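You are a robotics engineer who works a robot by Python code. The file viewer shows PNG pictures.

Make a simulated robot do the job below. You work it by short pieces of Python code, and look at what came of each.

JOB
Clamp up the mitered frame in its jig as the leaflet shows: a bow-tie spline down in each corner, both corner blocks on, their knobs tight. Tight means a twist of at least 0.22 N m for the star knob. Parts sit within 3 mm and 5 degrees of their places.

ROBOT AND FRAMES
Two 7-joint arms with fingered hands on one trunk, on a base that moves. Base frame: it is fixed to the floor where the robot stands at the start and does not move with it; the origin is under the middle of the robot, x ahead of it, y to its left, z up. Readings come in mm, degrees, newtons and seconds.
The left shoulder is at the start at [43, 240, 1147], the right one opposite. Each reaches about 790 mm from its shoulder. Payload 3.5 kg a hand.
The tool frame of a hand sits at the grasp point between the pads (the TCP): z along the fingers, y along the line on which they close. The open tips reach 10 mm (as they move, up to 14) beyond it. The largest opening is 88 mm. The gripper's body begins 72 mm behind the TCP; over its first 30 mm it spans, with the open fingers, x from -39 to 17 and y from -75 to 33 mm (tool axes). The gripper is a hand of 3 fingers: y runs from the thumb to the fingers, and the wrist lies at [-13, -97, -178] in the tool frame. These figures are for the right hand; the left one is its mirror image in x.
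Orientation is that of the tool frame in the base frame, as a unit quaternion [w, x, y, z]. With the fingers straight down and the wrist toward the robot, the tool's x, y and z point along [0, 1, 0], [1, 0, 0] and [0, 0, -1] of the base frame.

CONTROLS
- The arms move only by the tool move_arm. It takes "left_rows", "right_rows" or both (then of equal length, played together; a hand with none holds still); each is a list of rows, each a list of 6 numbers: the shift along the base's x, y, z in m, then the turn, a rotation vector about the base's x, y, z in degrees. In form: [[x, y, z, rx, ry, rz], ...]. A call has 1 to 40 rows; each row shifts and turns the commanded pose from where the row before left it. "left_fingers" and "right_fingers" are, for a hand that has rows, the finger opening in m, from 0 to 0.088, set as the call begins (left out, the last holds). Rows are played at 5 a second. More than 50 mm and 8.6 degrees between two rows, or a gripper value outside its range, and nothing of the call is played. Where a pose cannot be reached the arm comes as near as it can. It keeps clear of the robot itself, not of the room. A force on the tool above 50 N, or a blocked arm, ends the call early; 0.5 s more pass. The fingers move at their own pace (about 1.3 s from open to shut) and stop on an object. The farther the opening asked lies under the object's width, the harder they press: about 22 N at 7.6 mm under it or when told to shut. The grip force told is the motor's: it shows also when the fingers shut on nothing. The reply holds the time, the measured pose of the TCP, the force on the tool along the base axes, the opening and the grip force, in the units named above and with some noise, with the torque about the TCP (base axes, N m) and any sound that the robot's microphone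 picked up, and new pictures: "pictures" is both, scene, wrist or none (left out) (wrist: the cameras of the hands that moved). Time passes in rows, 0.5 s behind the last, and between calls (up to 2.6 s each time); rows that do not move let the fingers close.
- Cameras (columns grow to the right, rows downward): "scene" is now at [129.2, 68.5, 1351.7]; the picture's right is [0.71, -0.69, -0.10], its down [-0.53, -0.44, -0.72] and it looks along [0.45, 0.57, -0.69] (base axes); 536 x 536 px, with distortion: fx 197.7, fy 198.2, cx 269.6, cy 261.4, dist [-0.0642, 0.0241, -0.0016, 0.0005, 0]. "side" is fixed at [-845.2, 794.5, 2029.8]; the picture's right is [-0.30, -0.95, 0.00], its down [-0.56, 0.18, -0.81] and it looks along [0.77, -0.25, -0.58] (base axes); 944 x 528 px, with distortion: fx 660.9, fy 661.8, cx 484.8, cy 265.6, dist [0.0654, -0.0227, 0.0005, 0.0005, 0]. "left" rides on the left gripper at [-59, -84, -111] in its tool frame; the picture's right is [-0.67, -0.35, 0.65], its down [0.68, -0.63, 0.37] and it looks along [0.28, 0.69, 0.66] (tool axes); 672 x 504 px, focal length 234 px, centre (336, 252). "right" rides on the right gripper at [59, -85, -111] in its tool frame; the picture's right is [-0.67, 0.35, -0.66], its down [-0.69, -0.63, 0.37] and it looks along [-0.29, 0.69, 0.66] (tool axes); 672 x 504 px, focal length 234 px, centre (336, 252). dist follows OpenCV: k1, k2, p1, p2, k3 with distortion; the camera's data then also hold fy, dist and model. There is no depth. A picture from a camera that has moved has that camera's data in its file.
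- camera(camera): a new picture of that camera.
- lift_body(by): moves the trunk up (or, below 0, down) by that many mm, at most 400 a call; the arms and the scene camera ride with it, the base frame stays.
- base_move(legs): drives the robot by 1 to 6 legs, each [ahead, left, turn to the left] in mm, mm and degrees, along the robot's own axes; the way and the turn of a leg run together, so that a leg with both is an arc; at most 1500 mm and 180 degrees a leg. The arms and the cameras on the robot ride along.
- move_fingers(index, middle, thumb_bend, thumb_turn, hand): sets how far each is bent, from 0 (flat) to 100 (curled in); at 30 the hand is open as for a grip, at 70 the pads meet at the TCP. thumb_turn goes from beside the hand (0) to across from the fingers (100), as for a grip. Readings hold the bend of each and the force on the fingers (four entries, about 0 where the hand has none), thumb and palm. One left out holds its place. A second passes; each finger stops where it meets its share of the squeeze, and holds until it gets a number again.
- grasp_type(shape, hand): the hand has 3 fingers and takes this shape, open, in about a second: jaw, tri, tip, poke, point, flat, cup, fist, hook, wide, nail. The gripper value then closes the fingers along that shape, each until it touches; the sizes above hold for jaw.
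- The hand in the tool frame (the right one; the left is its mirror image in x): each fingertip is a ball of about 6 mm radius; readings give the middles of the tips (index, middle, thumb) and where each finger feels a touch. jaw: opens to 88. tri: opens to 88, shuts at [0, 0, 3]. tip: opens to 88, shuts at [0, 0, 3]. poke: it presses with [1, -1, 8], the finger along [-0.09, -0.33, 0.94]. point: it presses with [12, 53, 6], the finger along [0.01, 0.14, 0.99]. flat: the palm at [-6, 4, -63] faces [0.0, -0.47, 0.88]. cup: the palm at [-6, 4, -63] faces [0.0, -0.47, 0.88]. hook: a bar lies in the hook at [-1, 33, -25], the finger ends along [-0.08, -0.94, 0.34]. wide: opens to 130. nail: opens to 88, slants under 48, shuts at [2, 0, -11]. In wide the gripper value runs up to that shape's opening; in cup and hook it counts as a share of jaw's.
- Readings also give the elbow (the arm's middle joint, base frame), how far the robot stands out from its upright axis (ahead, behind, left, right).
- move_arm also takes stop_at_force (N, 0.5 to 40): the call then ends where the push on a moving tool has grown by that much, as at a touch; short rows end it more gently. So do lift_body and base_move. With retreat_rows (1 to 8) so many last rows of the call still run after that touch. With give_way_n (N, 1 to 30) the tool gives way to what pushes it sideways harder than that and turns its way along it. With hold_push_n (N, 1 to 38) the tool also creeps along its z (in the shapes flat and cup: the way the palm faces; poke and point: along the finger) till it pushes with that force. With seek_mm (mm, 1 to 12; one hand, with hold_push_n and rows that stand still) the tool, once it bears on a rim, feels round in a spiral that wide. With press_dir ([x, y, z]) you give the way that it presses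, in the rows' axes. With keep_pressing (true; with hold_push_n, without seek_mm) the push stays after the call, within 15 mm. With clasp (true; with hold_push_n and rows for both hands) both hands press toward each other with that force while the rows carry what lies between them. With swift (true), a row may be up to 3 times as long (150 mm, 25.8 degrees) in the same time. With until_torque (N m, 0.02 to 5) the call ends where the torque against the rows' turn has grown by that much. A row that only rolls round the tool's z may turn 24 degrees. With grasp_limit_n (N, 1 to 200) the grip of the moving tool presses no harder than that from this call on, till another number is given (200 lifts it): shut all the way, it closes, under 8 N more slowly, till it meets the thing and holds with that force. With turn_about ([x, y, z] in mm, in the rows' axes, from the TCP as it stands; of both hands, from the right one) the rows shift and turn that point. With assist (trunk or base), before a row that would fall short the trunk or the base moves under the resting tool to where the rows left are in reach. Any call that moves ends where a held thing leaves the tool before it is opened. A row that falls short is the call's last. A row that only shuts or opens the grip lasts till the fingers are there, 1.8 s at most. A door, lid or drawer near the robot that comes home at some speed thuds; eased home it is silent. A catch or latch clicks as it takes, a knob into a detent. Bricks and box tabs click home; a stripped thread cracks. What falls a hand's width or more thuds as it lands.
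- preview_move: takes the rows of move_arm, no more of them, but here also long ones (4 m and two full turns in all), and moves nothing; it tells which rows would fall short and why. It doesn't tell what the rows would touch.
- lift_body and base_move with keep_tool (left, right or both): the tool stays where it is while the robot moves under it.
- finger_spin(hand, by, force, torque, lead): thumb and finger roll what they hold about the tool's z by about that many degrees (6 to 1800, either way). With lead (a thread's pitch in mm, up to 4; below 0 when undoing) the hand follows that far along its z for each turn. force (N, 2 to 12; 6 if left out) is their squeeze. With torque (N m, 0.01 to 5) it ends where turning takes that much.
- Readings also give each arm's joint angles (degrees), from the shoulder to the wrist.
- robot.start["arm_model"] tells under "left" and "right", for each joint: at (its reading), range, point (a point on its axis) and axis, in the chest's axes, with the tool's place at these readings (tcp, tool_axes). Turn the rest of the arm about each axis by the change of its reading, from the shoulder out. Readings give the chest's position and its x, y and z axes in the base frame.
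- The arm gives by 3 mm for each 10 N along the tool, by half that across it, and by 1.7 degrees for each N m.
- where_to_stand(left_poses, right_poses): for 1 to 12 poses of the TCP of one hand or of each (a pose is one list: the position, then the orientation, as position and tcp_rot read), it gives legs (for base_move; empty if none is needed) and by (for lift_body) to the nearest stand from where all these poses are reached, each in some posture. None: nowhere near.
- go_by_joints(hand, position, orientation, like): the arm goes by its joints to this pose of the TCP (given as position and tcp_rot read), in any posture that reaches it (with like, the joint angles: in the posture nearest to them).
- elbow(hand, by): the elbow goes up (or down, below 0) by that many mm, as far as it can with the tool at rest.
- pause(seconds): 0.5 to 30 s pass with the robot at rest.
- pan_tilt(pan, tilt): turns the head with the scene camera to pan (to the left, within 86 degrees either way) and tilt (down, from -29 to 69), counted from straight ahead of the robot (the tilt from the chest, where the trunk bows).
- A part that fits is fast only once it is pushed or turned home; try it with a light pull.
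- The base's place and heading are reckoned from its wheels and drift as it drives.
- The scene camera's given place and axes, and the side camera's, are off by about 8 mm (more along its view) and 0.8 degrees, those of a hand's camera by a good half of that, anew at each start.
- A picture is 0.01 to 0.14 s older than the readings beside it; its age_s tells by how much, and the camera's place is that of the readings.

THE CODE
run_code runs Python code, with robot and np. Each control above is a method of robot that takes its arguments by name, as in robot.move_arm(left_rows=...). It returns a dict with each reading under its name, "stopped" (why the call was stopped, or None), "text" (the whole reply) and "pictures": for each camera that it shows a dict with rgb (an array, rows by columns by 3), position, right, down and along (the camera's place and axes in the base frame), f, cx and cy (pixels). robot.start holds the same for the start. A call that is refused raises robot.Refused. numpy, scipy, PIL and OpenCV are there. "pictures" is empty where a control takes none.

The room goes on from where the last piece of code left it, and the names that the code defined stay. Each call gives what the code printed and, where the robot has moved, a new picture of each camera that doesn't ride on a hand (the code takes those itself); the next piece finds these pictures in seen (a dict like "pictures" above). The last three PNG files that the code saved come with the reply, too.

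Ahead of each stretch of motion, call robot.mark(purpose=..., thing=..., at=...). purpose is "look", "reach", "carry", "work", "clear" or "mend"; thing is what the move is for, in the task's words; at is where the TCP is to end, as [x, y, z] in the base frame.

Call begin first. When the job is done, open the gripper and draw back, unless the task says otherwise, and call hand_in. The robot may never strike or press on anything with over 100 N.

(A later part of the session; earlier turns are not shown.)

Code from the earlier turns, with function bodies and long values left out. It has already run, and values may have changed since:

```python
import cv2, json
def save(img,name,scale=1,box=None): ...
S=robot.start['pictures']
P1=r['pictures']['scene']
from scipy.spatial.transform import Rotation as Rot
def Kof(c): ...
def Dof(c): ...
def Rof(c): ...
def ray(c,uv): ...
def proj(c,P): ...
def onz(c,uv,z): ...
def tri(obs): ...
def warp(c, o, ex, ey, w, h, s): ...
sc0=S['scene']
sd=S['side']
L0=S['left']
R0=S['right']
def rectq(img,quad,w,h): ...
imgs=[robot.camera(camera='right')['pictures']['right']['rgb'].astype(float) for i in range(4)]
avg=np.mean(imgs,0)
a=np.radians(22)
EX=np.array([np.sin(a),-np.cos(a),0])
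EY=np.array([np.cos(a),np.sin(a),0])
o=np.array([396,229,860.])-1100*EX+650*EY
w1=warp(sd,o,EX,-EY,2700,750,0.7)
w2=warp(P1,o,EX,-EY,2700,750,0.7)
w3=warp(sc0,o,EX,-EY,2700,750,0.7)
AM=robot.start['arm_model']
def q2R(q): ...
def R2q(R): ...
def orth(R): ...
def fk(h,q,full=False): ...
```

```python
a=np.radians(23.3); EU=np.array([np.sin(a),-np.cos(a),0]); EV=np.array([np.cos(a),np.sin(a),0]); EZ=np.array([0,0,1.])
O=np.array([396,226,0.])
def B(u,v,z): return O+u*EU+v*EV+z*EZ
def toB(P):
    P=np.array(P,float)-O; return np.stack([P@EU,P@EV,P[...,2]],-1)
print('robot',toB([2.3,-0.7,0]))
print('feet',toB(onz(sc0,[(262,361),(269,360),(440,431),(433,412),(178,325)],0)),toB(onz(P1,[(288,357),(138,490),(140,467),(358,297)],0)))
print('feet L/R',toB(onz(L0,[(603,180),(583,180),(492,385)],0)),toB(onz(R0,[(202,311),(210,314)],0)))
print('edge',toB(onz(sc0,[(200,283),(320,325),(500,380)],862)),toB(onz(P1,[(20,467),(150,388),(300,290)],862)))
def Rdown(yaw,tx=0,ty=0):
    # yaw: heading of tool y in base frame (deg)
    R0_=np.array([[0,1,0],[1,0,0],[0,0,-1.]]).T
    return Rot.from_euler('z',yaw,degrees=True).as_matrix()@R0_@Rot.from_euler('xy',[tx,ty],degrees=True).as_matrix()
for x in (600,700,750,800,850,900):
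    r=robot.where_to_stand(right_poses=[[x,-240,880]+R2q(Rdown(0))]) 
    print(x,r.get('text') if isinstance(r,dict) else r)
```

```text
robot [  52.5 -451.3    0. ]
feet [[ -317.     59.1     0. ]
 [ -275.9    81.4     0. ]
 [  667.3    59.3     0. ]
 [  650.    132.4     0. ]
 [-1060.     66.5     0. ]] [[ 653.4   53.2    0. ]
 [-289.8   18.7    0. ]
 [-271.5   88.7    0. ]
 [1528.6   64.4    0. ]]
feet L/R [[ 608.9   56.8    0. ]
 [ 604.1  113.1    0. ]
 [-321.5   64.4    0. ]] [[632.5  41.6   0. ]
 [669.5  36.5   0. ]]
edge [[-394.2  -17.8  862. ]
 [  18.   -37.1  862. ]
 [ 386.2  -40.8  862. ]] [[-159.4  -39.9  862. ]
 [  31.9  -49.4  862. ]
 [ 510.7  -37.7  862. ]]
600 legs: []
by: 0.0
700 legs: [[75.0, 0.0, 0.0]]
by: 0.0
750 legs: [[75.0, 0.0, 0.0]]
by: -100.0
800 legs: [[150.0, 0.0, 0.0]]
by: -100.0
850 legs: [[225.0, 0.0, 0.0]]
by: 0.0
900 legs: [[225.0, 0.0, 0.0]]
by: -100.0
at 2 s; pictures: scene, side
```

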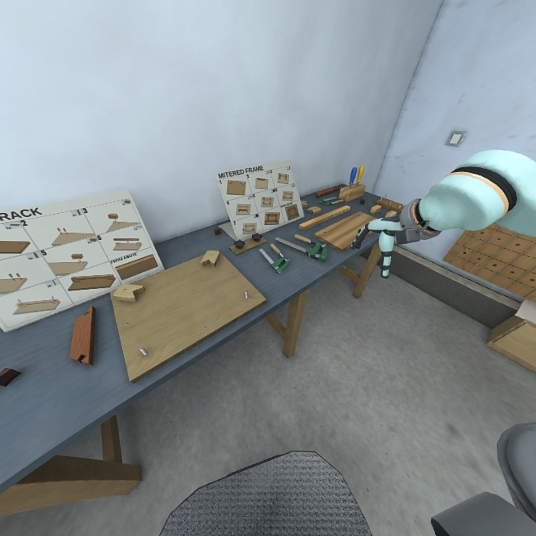

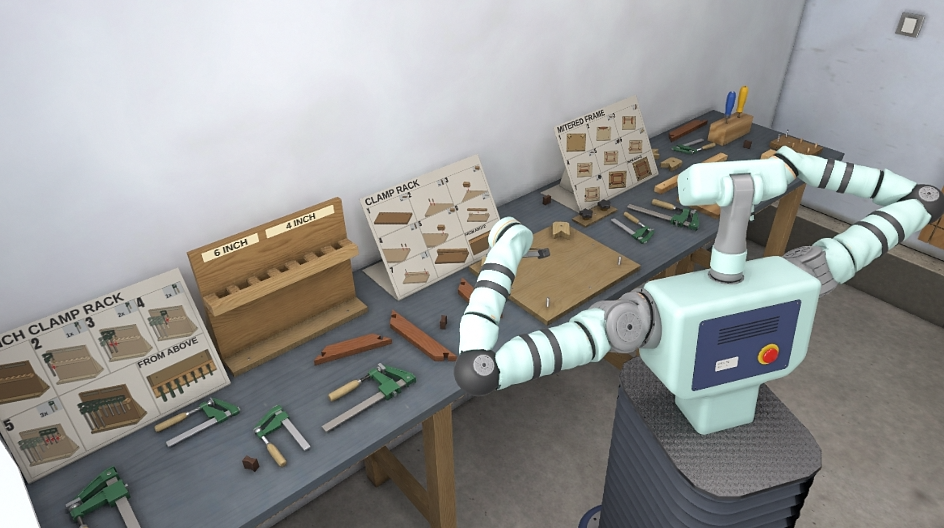

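```python
CH_R0=orth(np.array(robot.start['chest axes']).T); CH_P0=np.array(robot.start['chest position'])-np.array([2.3,-0.7,0])
def Rz(d): return Rot.from_euler('z',d,degrees=True).as_matrix()
def chest_at(x,y,hd,dz=0): return Rz(hd)@CH_P0+np.array([x,y,dz]), Rz(hd)@CH_R0
def ik(h,P,R,q0,chest,iters=150,center=0.0):
    cp,cR=chest; Pt=cR.T@(np.array(P)-cp); Rt=cR.T@R
    lo,hi=np.array(AM[h]['range']).T; q=np.array(q0,float)
    for it in range(iters):
        p,r,pts,axs=fk(h,q,True)
        e=np.r_[(Pt-p)/300,Rot.from_matrix(Rt@r.T).as_rotvec()]
        J=np.vstack([np.cross(axs,p-pts).T/300,axs.T])
        Ji=J.T@np.linalg.inv(J@J.T+1e-4*np.eye(6))
        dq=Ji@e
        g=(np.maximum(0,1-(q-lo)/35)**2-np.maximum(0,1-(hi-q)/35)**2)*0.15
        dq=dq+(np.eye(7)-Ji@J)@g
        n=np.abs(dq).max()
        if n>0.2: dq*=0.2/n
        q=np.clip(q+np.degrees(dq),lo,hi)
        if n<2e-3 : break
    p,r,pts,axs=fk(h,q,True)
    err=np.linalg.norm(Pt-p)+np.degrees(np.linalg.norm(Rot.from_matrix(Rt@r.T).as_rotvec()))
    return q,err,np.minimum(q-lo,hi-q).min(),cp+cR@pts[3]
HB=23.3
def RB(yaw,tx=0,ty=0): return Rdown(HB+yaw,tx,ty)
def track(h,q,poses,chest,label=None):
    out=[]
    for i,(P,R) in enumerate(poses):
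        p0,r0=fk(h,q); p0=chest[0]+chest[1]@p0; r0=chest[1]@r0
        rv=Rot.from_matrix(R@r0.T).as_rotvec(); worst=0
        for s in np.linspace(0,1,9)[1:]:
            q,err,mg,el=ik(h,p0+(P-p0)*s,Rot.from_rotvec(rv*s).as_matrix()@r0,q,chest,iters=25)
            worst=max(worst,err)
        print(h,toB(P).round(0),'err %.1f worst %.1f margin %.0f'%(err,worst,mg),q.round(0),'elbow',toB(el).round(0))
    return q
for (su,sv) in [(50,-280),(80,-280)]:
    p=B(su,sv,0); ch=chest_at(p[0],p[1],HB); print('stand',su,sv)
    track('left',AM['left']['at'],[(B(-300,170,878),RB(-84)),(B(200,250,892),RB(0)),(B(-450,255,878),RB(-16)),(B(90,165,892),RB(-90))],ch)
    track('right',AM['right']['at'],[(B(-85,195,878),RB(88)),(B(310,165,892),RB(90)),(B(200,80,892),RB(0))],ch)
```

```text
stand 50 -280
left [-300.  170.  878.] err 0.0 worst 0.0 margin 31 [ 29.  66. -15.  91. 133. -98. -38.] elbow [-451. -109. 1036.]
left [200. 250. 892.] err 0.0 worst 0.0 margin 20 [  78.   -3.  -57.   64.   56. -105.  106.] elbow [ -80.   52. 1045.]
left [-450.  255.  878.] err 0.0 worst 0.0 margin 57 [ 32.  77. -26.  77. 107. -57.  -3.] elbow [-471. -119. 1089.]
left [ 90. 165. 892.] err 0.0 worst 0.0 margin 48 [ 66.  30. -54.  96. 100. -79.   0.] elbow [-262.   54. 1026.]
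right [-85. 195. 878.] err 73.1 worst 73.1 margin 0 [  92.   19.  -85.   71.  -88.   49. -172.] elbow [ 260.   93. 1126.]
right [310. 165. 892.] err 153.5 worst 153.5 margin 0 [  58.   70.  -53.   91.  -87.   79. -172.] elbow [ 529.  -37. 1104.]
right [200.  80. 892.] err 28.4 worst 28.4 margin 0 [ 117.   53. -130.  144. -164.   81.  -66.] elbow [ 400.   47. 1278.]
stand 80 -280
left [-300.  170.  878.] err 0.0 worst 0.0 margin 29 [  28.   66.  -12.   87.  135. -103.  -41.] elbow [-422. -113. 1035.]
left [200. 250. 892.] err 0.0 worst 0.0 margin 24 [  73.    1.  -53.   73.   55. -110.  105.] elbow [ -77.   51. 1023.]
left [-450.  255.  878.] err 0.0 worst 0.0 margin 57 [ 30.  73. -17.  70. 107. -64.  -9.] elbow [-435. -117. 1069.]
left [ 90. 165. 892.] err 0.0 worst 0.0 margin 45 [ 61.  33. -49.  99. 102. -84.  -1.] elbow [-253.   41. 1012.]
right [-85. 195. 878.] err 75.6 worst 75.6 margin 0 [  93.   13.  -84.   64.  -88.   50. -172.] elbow [ 258.   88. 1122.]
right [310. 165. 892.] err 142.8 worst 142.8 margin 0 [  61.   69.  -56.   95.  -87.   74. -172.] elbow [ 553.  -28. 1107.]
right [200.  80. 892.] err 13.8 worst 13.8 margin 0 [ 120.   44. -129.  144. -164.   81.  -61.] elbow [ 383.   60. 1288.]
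at 2 s; pictures: none, as the robot has not moved
```

```python
LAST={'r':robot.start}
PICS=[]   # every picture with the readings beside it
STAND=[0]
def keep(r,tag=''):
    if 'left_position' in r: LAST['r']=r
    out={}
    for k,c in r.get('pictures',{}).items():
        c=dict(c); c['cam']=k; c['tag']=tag; c['stand']=STAND[0]; c['r']={a:b for a,b in LAST['r'].items() if a not in('pictures','text','arm_model')}; c['id']=len(PICS)
        PICS.append(c); out[k]=c
    return out
keep(robot.start,'start')
def leg_to(u,v,hd):
    x,y,h=LAST['r']['robot x, y, heading']; p=B(u,v,0)
    d=Rz(-h)[:2,:2]@(p[:2]-np.array([x,y])); th=np.radians(HB+hd-h)
    if abs(th)>1e-4:
        V=np.array([[np.sin(th)/th,-(1-np.cos(th))/th],[(1-np.cos(th))/th,np.sin(th)/th]]); d=np.linalg.solve(V,d)
    return [float(d[0]),float(d[1]),float(np.degrees(th))]
def brief(r,hs=('left','right')):
    print('t',r.get('time'),'stopped',r.get('stopped'),'base',r['robot x, y, heading'],toB(list(r['robot x, y, heading'][:2])+[0])[:2])
    for h in hs:
        R=q2R(r[h+'_tcp_rot']); yaw=np.degrees(np.arctan2(R[1,1],R[0,1]))-HB
        print(h,'B',toB(r[h+'_position']),'yaw %.1f'%yaw,'z-axis',np.round([R[:,2]@EU,R[:,2]@EV],3).tolist(),'F',np.round([np.dot(r[h+'_ft_force'],e) for e in (EU,EV,EZ)],1),'T',r[h+'_torque'],'w',r[h+'_width'],'g',r[h+'_grasp_force'],'q',np.round(r[h+'_joint angles']))
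    for l in r['text'].split('\n'):
        if l.split(':')[0] not in robot.start: print('  >>',l)
lg=leg_to(80,-285,0); print(lg)
robot.mark(purpose="reach", thing="long rail of the frame", at=B(-310,32,1100).tolist())
r=robot.base_move(legs=[lg]); STAND[0]=1; keep(r,'stand1'); brief(r)
r=robot.pan_tilt(pan=8,tilt=48); c=keep(r,'stand1')['scene']; brief(r)
save(c['rgb'],'a.png',2.5)
cl=keep(robot.camera(camera='left'),'stand1')['left']; cr=keep(robot.camera(camera='right'),'stand1')['right']
save(cl['rgb'],'b.png',2); save(cr['rgb'],'c.png',2)
```

```text
[169.55941835826349, 6.672058381941824, 23.3]
t 3.9 stopped None base [167.6, 40.7, 23.6] [  79.8 -283.1]
left B [-310.5   37.2 1100.8] yaw -0.0 z-axis [-0.001, -0.003] F [ 0.1 -1.1 -0.2] T [0.01, -0.04, -0.02] w 87.7 g 0.1 q [ -29.   83.   70.  136.  124. -102.   66.]
right B [ 395.   132.  1103.4] yaw 0.1 z-axis [0.001, -0.002] F [0.  0.3 0.7] T [-0.01, 0.02, -0.03] w 87.7 g 0.0 q [  66.  110.  -36.  132. -113.   80. -151.]
t 5.2 stopped None base [167.4, 40.6, 23.6] [  79.9 -283.3]
left B [-310.4   37.1 1100.8] yaw -0.0 z-axis [-0.002, -0.001] F [-0.2 -0.1 -0.9] T [-0.02, -0.04, -0.02] w 87.7 g 0.1 q [ -29.   83.   70.  136.  124. -102.   66.]
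right B [ 395.1  132.  1103.4] yaw 0.1 z-axis [0.001, -0.002] F [ 0.5 -0.1  0.4] T [0.02, 0.0, 0.02] w 87.7 g 0.1 q [  66.  110.  -36.  132. -113.   80. -151.]
at 5 s; pictures: scene, side, a.png, b.png, c.png
```

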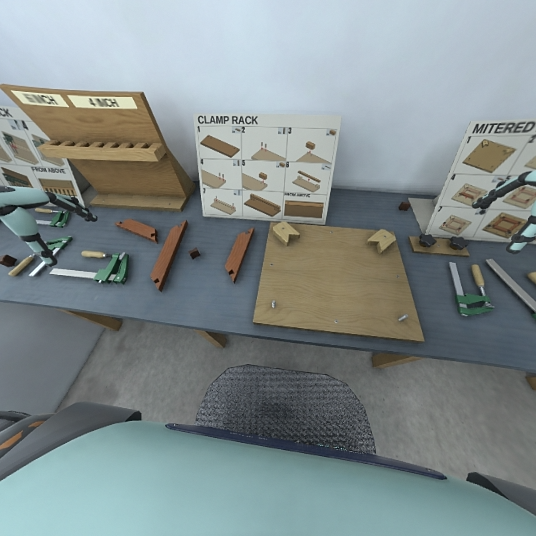

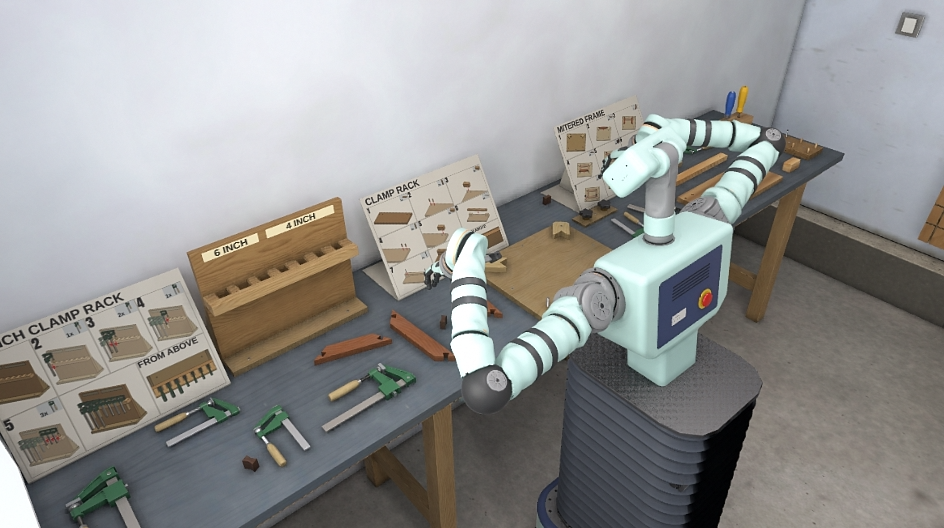

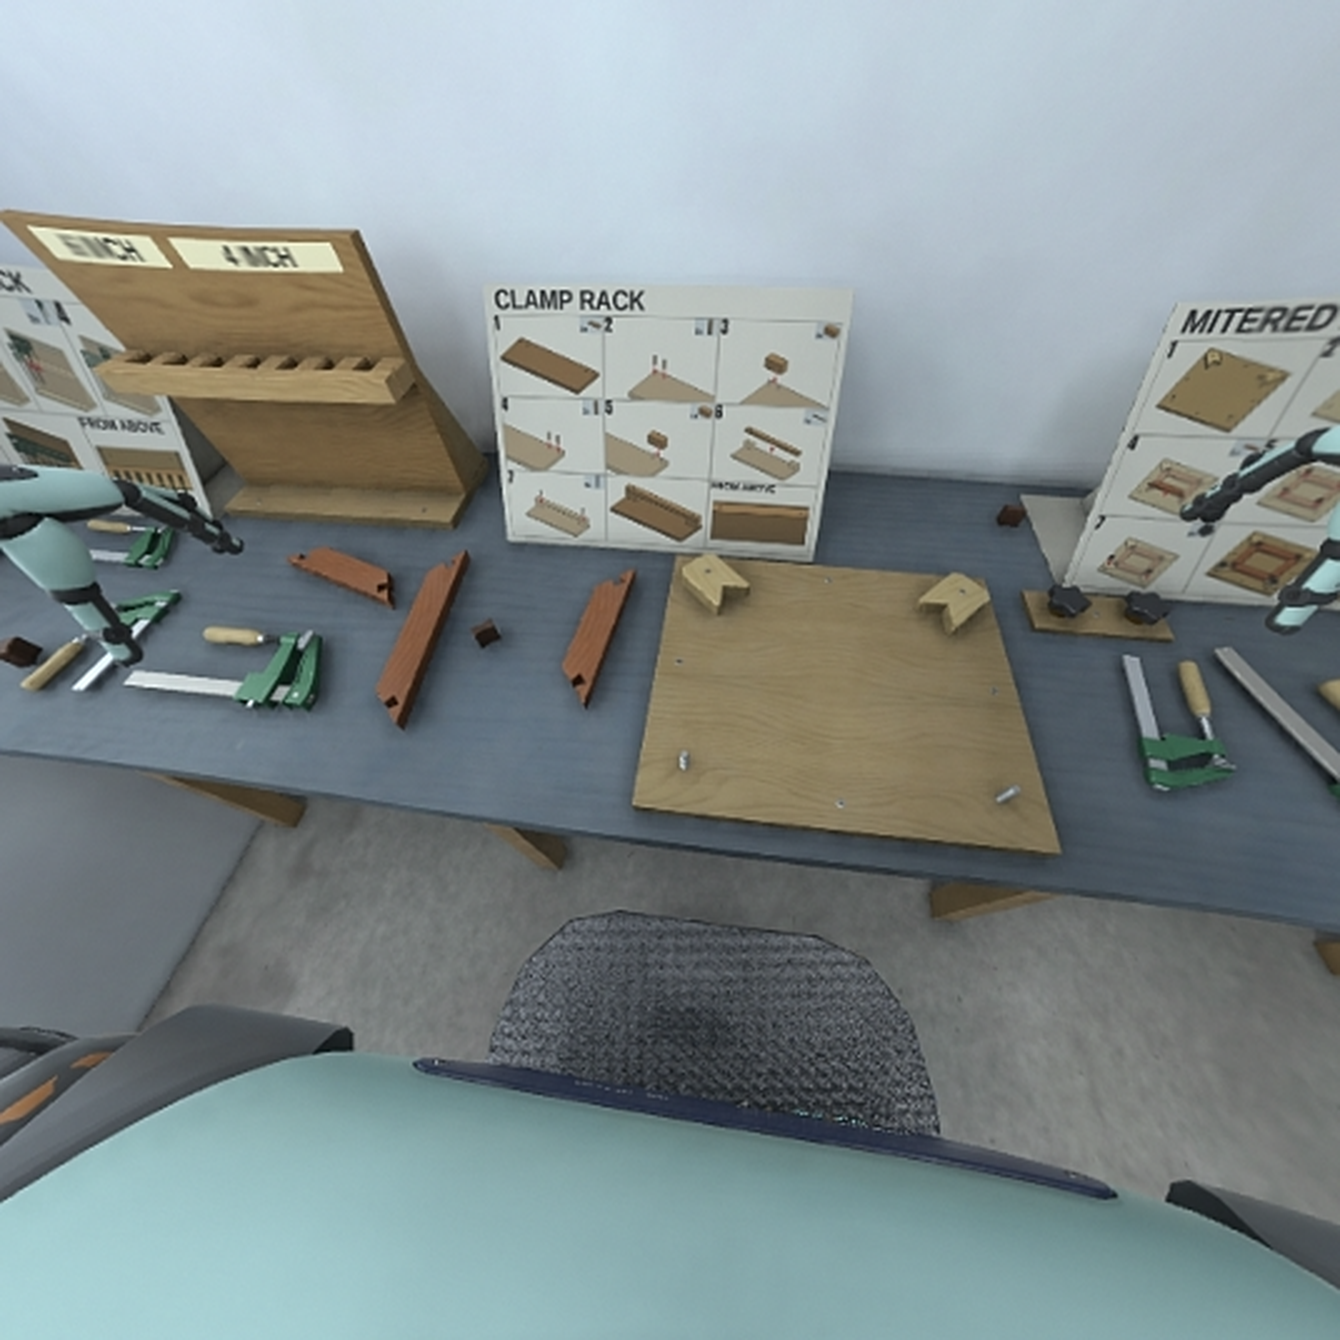

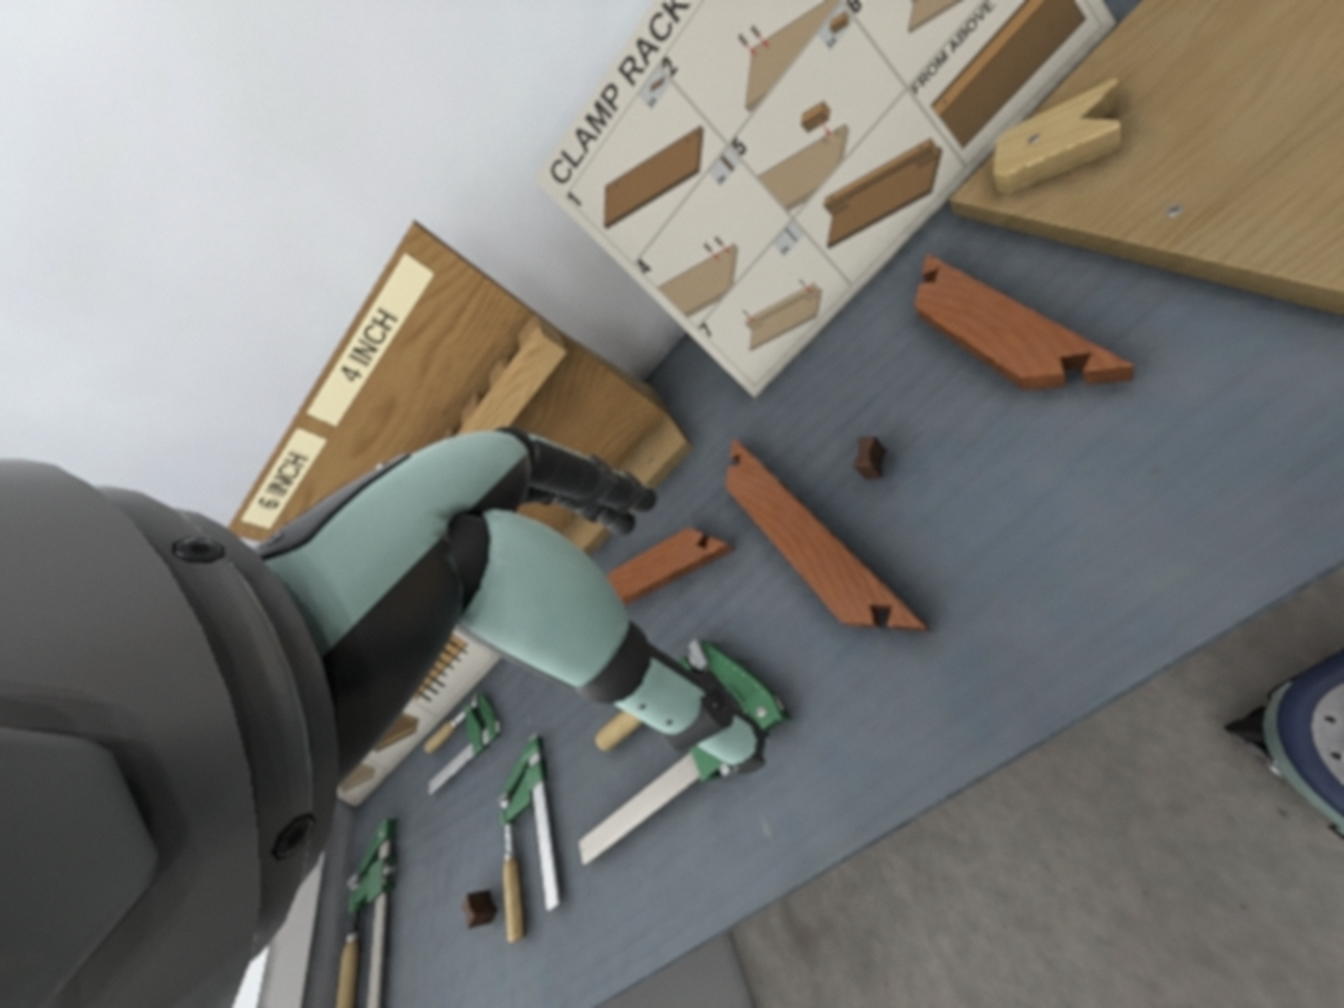

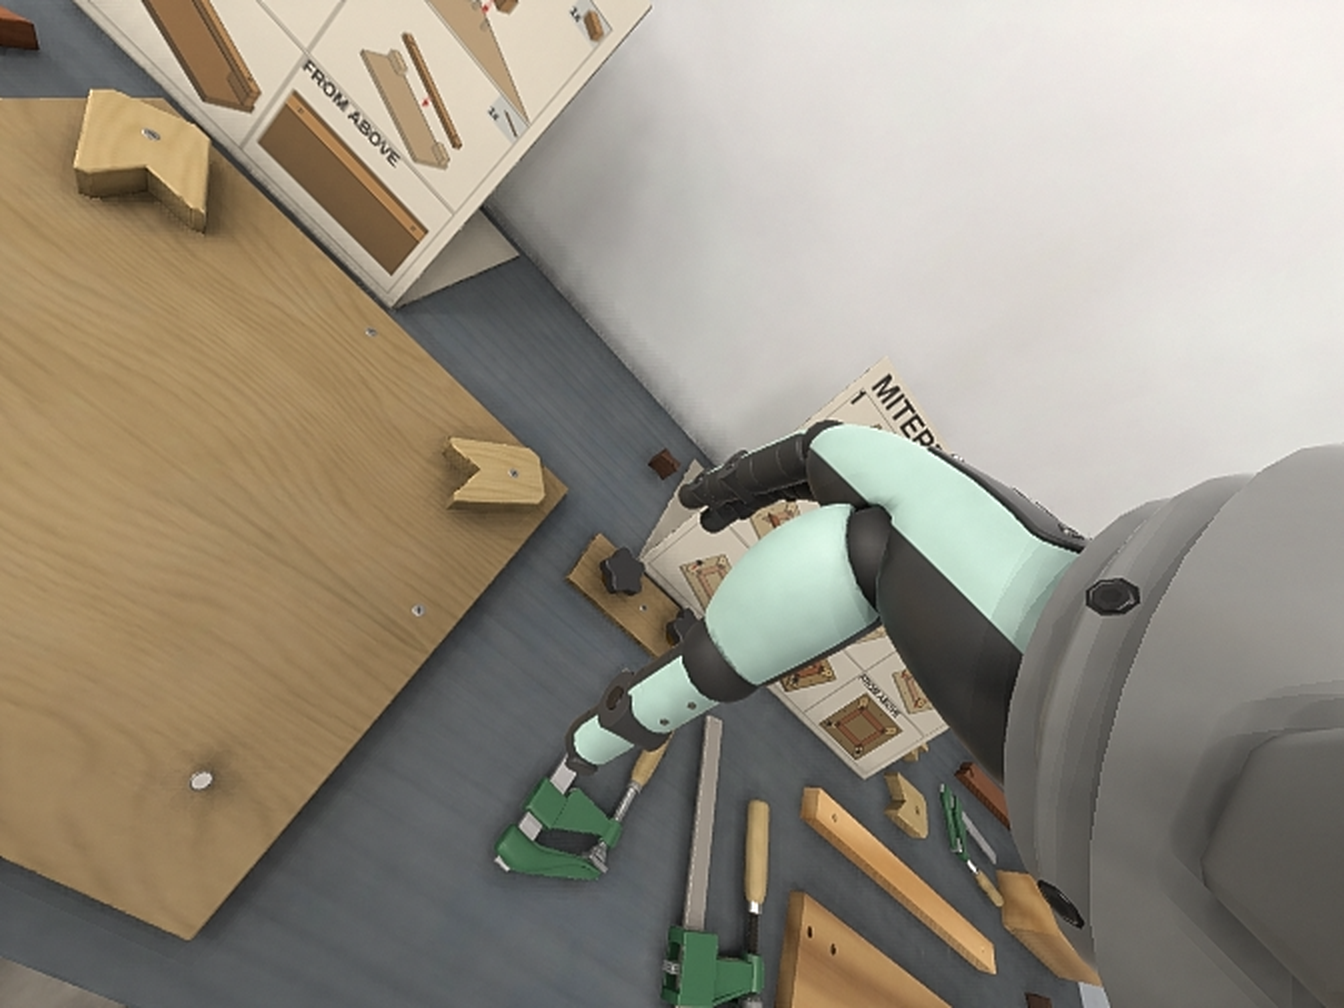

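```python
from PIL import ImageDraw
def ortho(c,u0,u1,v0,v1,z,s,grid=None,img=None):
    cc=c if img is None else dict(c,rgb=img)
    im=warp(cc,B(u0,v1,z),EU,-EV,u1-u0,v1-v0,s)
    if grid:
        im=im.copy()
        for u in np.arange(np.ceil(u0/grid)*grid,u1,grid):
            x=int((u-u0)*s); cv2.line(im,(x,0),(x,8),(255,255,0),1); cv2.putText(im,'%d'%u,(x+2,18),0,0.4,(255,255,0),1)
            for v in np.arange(np.ceil(v0/grid)*grid,v1,grid): cv2.circle(im,(x,int((v1-v)*s)),1,(0,255,255),-1)
        for v in np.arange(np.ceil(v0/grid)*grid,v1,grid):
            y=int((v1-v)*s); cv2.line(im,(0,y),(8,y),(255,255,0),1); cv2.putText(im,'%d'%v,(10,y+4),0,0.4,(255,255,0),1)
    return im
def snap(cam,n=4,tag=''):
    rs=[robot.camera(camera=cam) for i in range(n)]
    cs=[x['pictures'][cam] for x in rs]
    c=dict(cs[0]); c['rgb']=np.mean([x['rgb'].astype(np.float32) for x in cs],0)
    for k in ('position','right','down','along'): c[k]=np.mean([x[k] for x in cs],0)
    out=keep({'pictures':{cam:c}},tag)[cam]; out['spread']=np.std([x['position'] for x in cs],0)
    return out
x=robot.camera(camera='right'); print(x.keys(), x['text'])
s1=snap('scene',6,'s1'); l1=snap('left',6,'s1'); r1=snap('right',6,'s1'); print(s1['id'],l1['id'],r1['id'],r1['spread'],l1['spread'],s1['spread'])
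print([(c['id'],c['cam'],c['tag']) for c in PICS])
save(ortho(r1,-20,460,-30,360,876,3,20),'a.png')
save(ortho(l1,-560,100,0,360,878,2.4,20),'b.png')
save(ortho(s1,-560,460,-30,360,876,1.8,50),'c.png')
```

```text
dict_keys(['stopped', 'text', 'taken', 'pictures']) taken
8 9 10 [0. 0. 0.] [0. 0. 0.] [0. 0. 0.]
[(0, 'scene', 'start'), (1, 'right', 'start'), (2, 'left', 'start'), (3, 'side', 'start'), (4, 'scene', 'stand1'), (5, 'scene', 'stand1'), (6, 'left', 'stand1'), (7, 'right', 'stand1'), (8, 'scene', 's1'), (9, 'left', 's1'), (10, 'right', 's1')]
at 5 s; pictures: a.png, b.png, c.png
```

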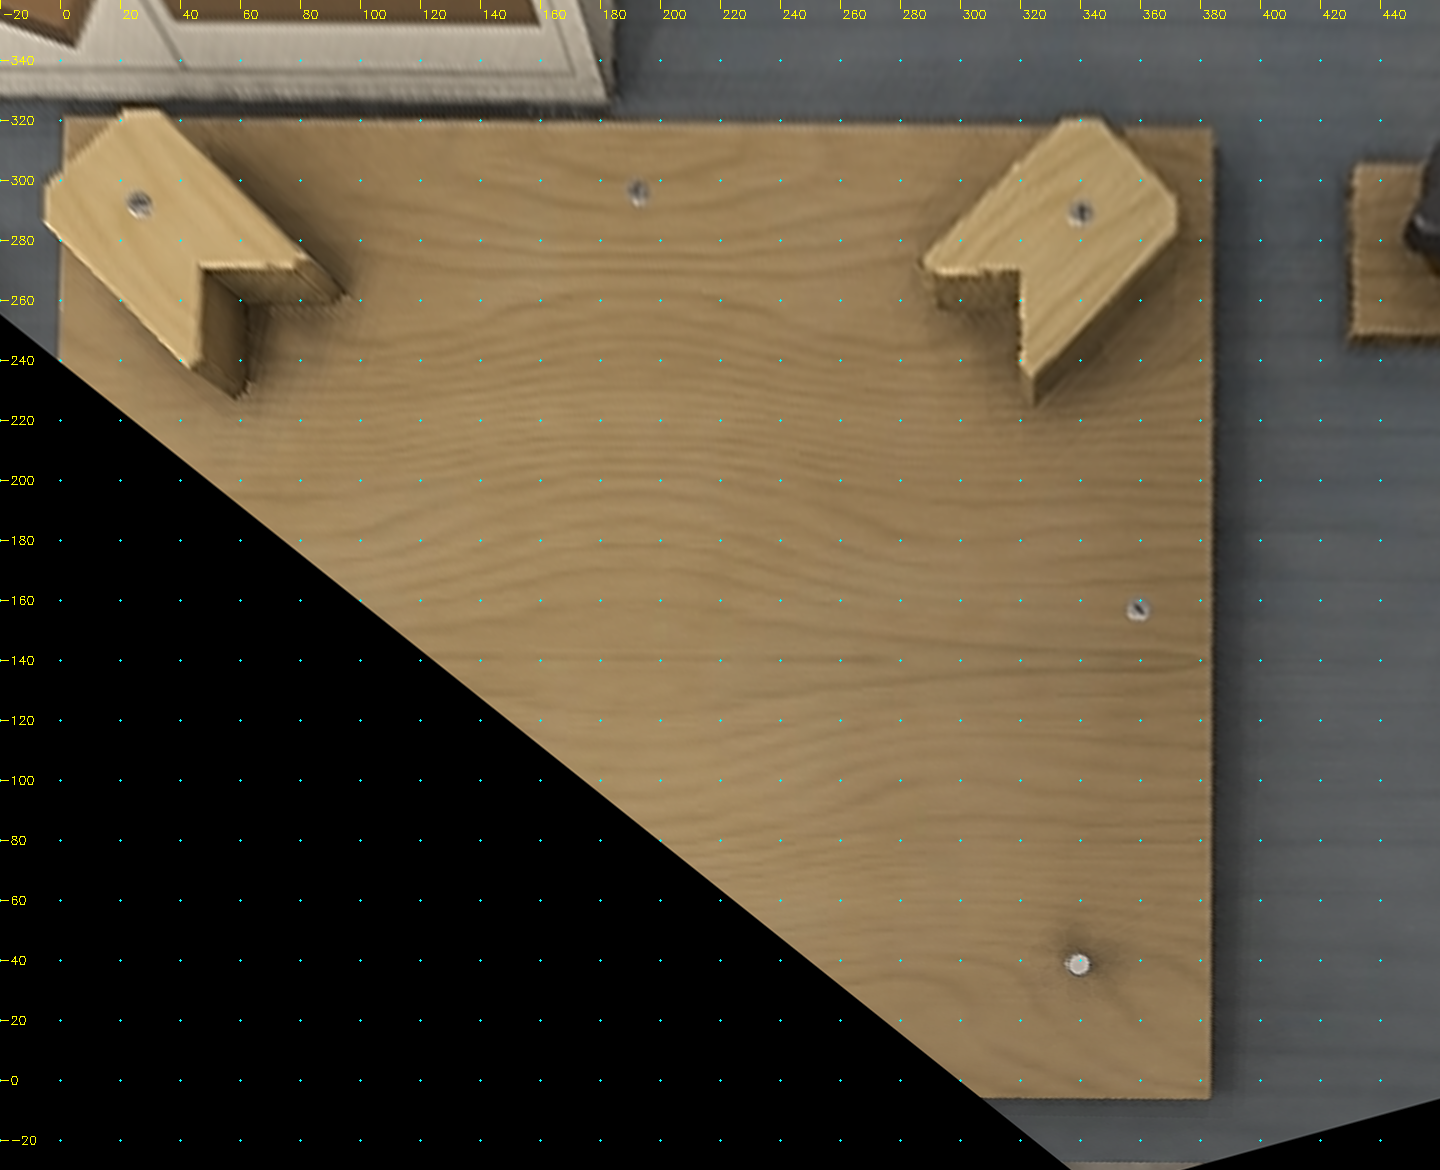

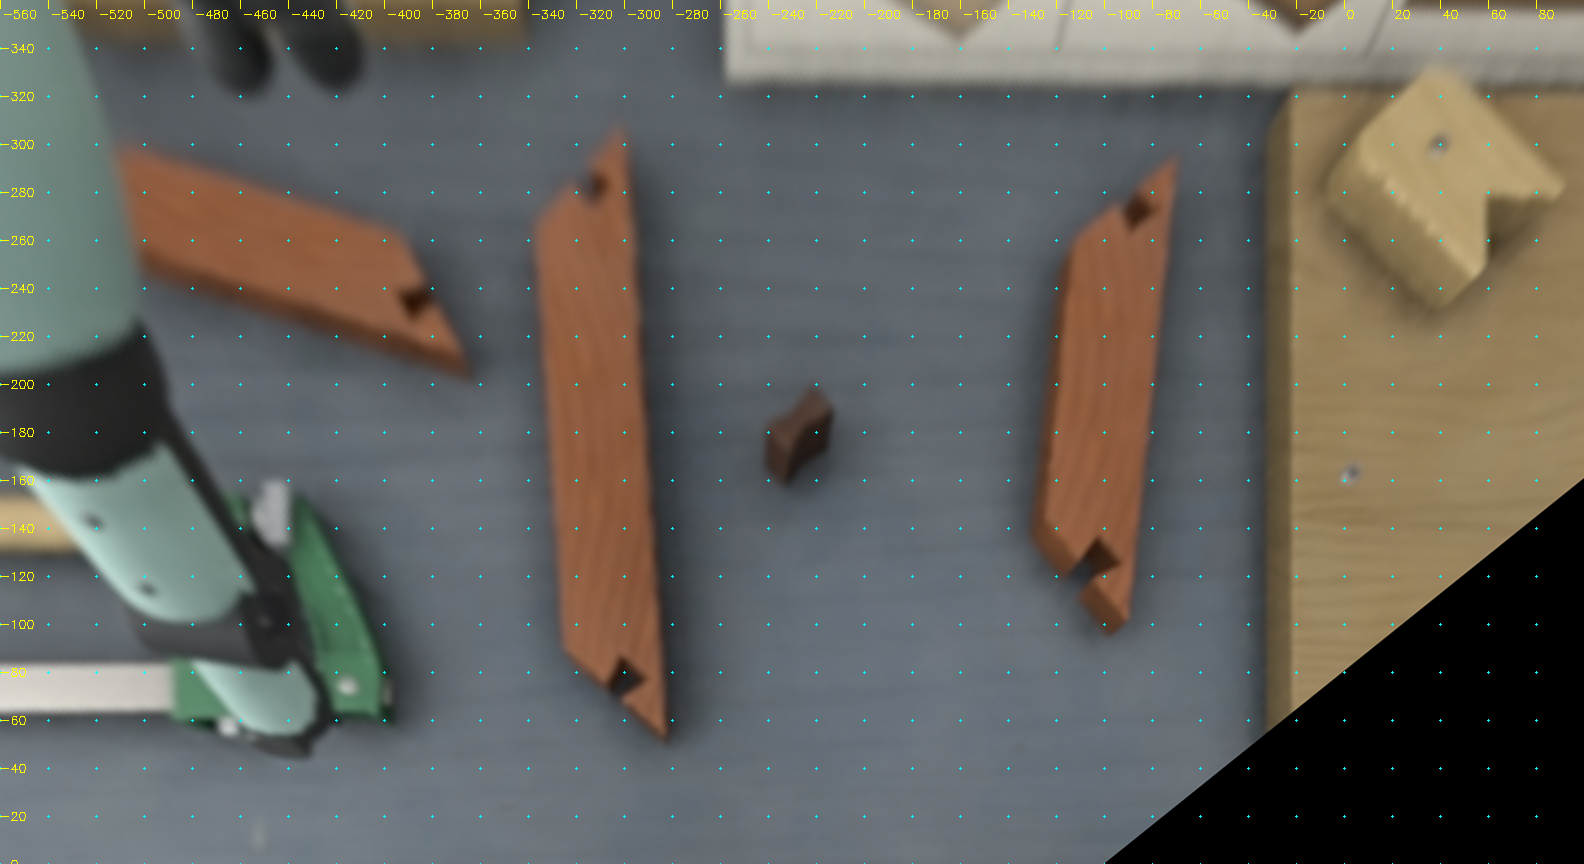

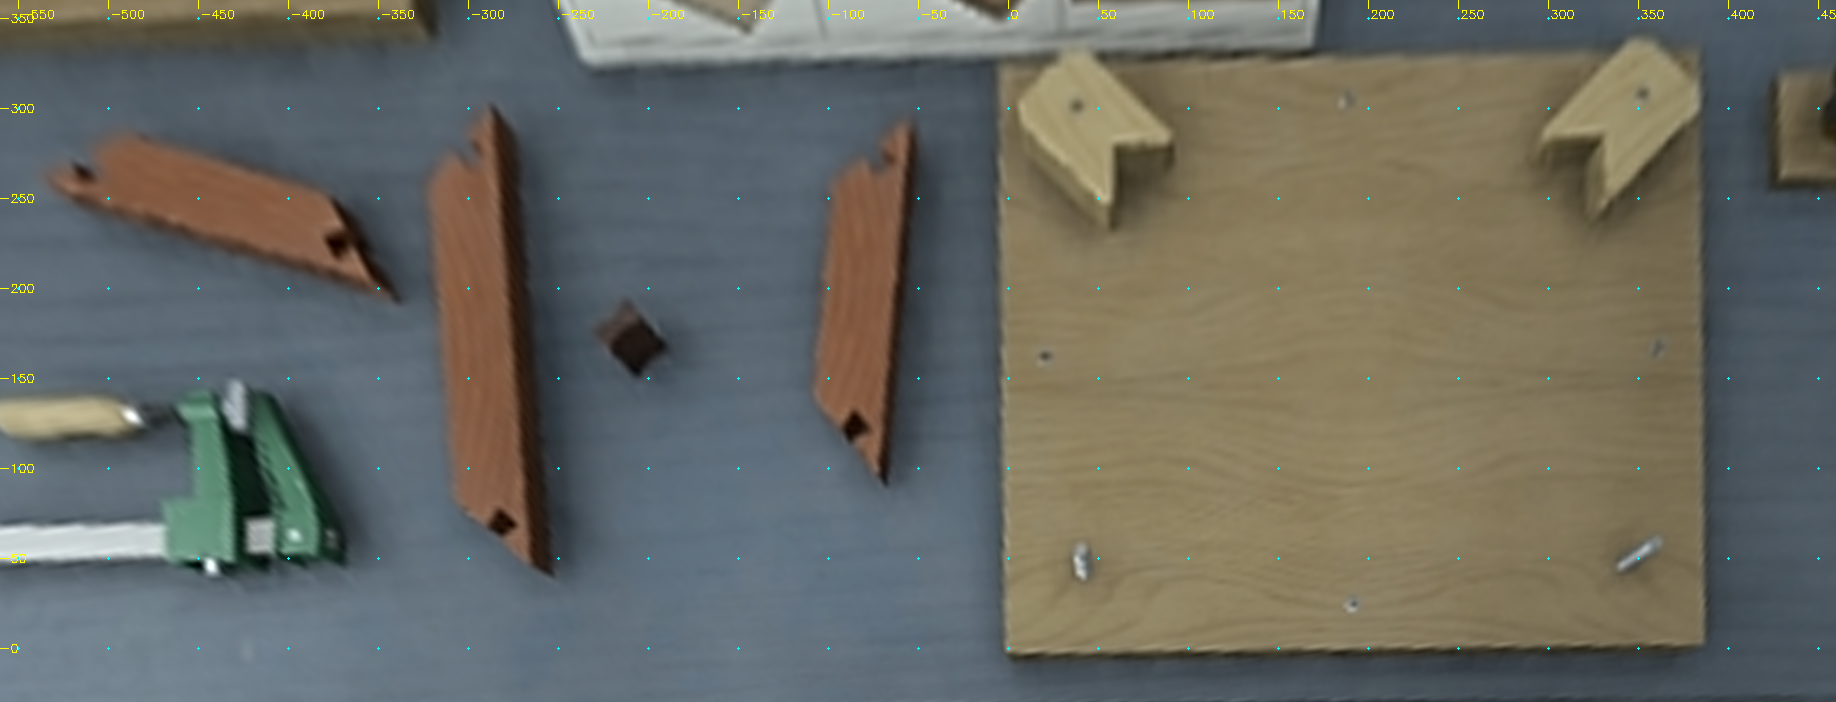

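```python
np.set_printoptions(precision=2,suppress=True,linewidth=160)
for i in (1,7,10,2,6,9):
    c=PICS[i];h=c['cam'];R=q2R(c['r'][h+'_tcp_rot']);p=np.array(c['r'][h+'_position'])
    print(i,h,R.T@(c['position']-p),(R.T@Rof(c)).round(4).tolist())
for k in range(3):
    c=robot.camera(camera='left')['pictures']['left']; print(repr(c['position'].tolist()),c['right'].tolist(),c['along'].tolist(),c['age_s'])
def crops(items,name,sz=40,s=6,cols=6):
    tiles=[]
    for c,uv,lab in items:
        u,v=int(round(uv[0])),int(round(uv[1]))
        M=np.float32([[1/s,0,u-sz/2],[0,1/s,v-sz/2]])
        t=cv2.warpAffine(np.asarray(c['rgb']).astype(np.uint8),M,(sz*s,sz*s),flags=cv2.INTER_CUBIC|cv2.WARP_INVERSE_MAP)
        x,y=int(round((uv[0]-u+sz/2)*s)),int(round((uv[1]-v+sz/2)*s))
        for dx,dy in((1,0),(-1,0),(0,1),(0,-1)): cv2.line(t,(x+dx*10,y+dy*10),(x+dx*25,y+dy*25),(255,0,0),1)
        cv2.circle(t,(x,y),1,(255,0,0),-1)
        cv2.putText(t,lab,(3,14),0,0.5,(255,255,0),1); tiles.append(t)
    while len(tiles)%cols: tiles.append(np.zeros_like(tiles[0]))
    save(np.vstack([np.hstack(tiles[i:i+cols]) for i in range(0,len(tiles),cols)]),name)
def fromortho(c,u,v,z): return proj(c,B(u,v,z))
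PT={ # picture id -> name -> pixel
 10:{k:fromortho(r1,*v,876) for k,v in dict(sB=(192.7,296.3),sR=(359.2,157),bL=(26.5,292.3),bR=(340.3,289.5),cBR=(384.5,317.5),cFR=(383.5,-6),tR=(339.5,38.7),cBL=(1,321),aL=(47,271.5),aR=(320,270.3)).items()},
 8:{k:fromortho(s1,*v,876) for k,v in dict(sB=(188,305),sR=(361,167),sL=(20.5,162.5),sF=(191,24.5),bL=(38,302),bR=(352.5,308.5),cFL=(-1.5,-2.5),cFR=(387,2.5),cBL=(-5,327),aL=(59,280),aR=(331,286),tL=(40,55),tR=(360,59)).items()},
 9:{k:fromortho(l1,*v,878) for k,v in dict(sL=(2.5,162.5),bL=(39.5,300),cBL=(-22,322),aL=(60,278.5)).items()},
 1:dict(sR=(197,114.5),bR=(212,66.5),cFR=(171,185.5),cBR=(235.5,82),tR=(155,134.5),sF=(120.5,0.8)),
 2:dict(sL=(413.5,192.5),sF=(552,99.5),sR=(500,35.5),sB=(398,121.5),bL=(368.5,173),cFL=(508,223),cBL=(352,193.5),tL=(483.5,179)),
 0:dict(sL=(335,268.3),sF=(393.3,320),sR=(460.8,292.8),sB=(391,250),bL=(346.7,242),bR=(446.7,257),cFL=(316.3,308.5),cFR=(495.3,354.3),tL=(335.7,294.3),tR=(470,325.3)),
}
del PT[1]['sF']
crops([(PICS[i],np.array(uv),'%d %s'%(i,k)) for i in PT for k,uv in PT[i].items()],'a.png',30,6,9)
```

```text
1 right [  58.3   -84.91 -110.06] [[-0.6703, -0.685, -0.2854], [0.3477, -0.6296, 0.6947], [-0.6556, 0.3664, 0.6602]]
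7 right [  58.71  -86.73 -112.02] [[-0.671, -0.6846, -0.2847], [0.3476, -0.6297, 0.6947], [-0.6549, 0.3672, 0.6605]]
10 right [  58.71  -86.73 -112.02] [[-0.671, -0.6846, -0.2847], [0.3476, -0.6297, 0.6947], [-0.6549, 0.3672, 0.6605]]
2 left [ -57.48  -83.5  -112.06] [[-0.67, 0.6844, 0.2875], [-0.3467, -0.6309, 0.6941], [0.6564, 0.3653, 0.66]]
6 left [ -58.23  -85.31 -111.5 ] [[-0.6717, 0.6839, 0.2849], [-0.3481, -0.6307, 0.6935], [0.654, 0.3667, 0.6617]]
9 left [ -58.23  -85.31 -111.5 ] [[-0.6717, 0.6839, 0.2849], [-0.3481, -0.6307, 0.6935], [0.654, 0.3667, 0.6617]]
[252.1, 438.5, 1212.3] [-0.0557, -0.7538, -0.6547] [0.5236, 0.5363, -0.662] 0.068
[252.1, 438.5, 1212.3] [-0.0557, -0.7538, -0.6547] [0.5236, 0.5363, -0.662] 0.068
[252.1, 438.5, 1212.3] [-0.0557, -0.7538, -0.6547] [0.5236, 0.5363, -0.662] 0.068
at 5 s; pictures: a.png
```

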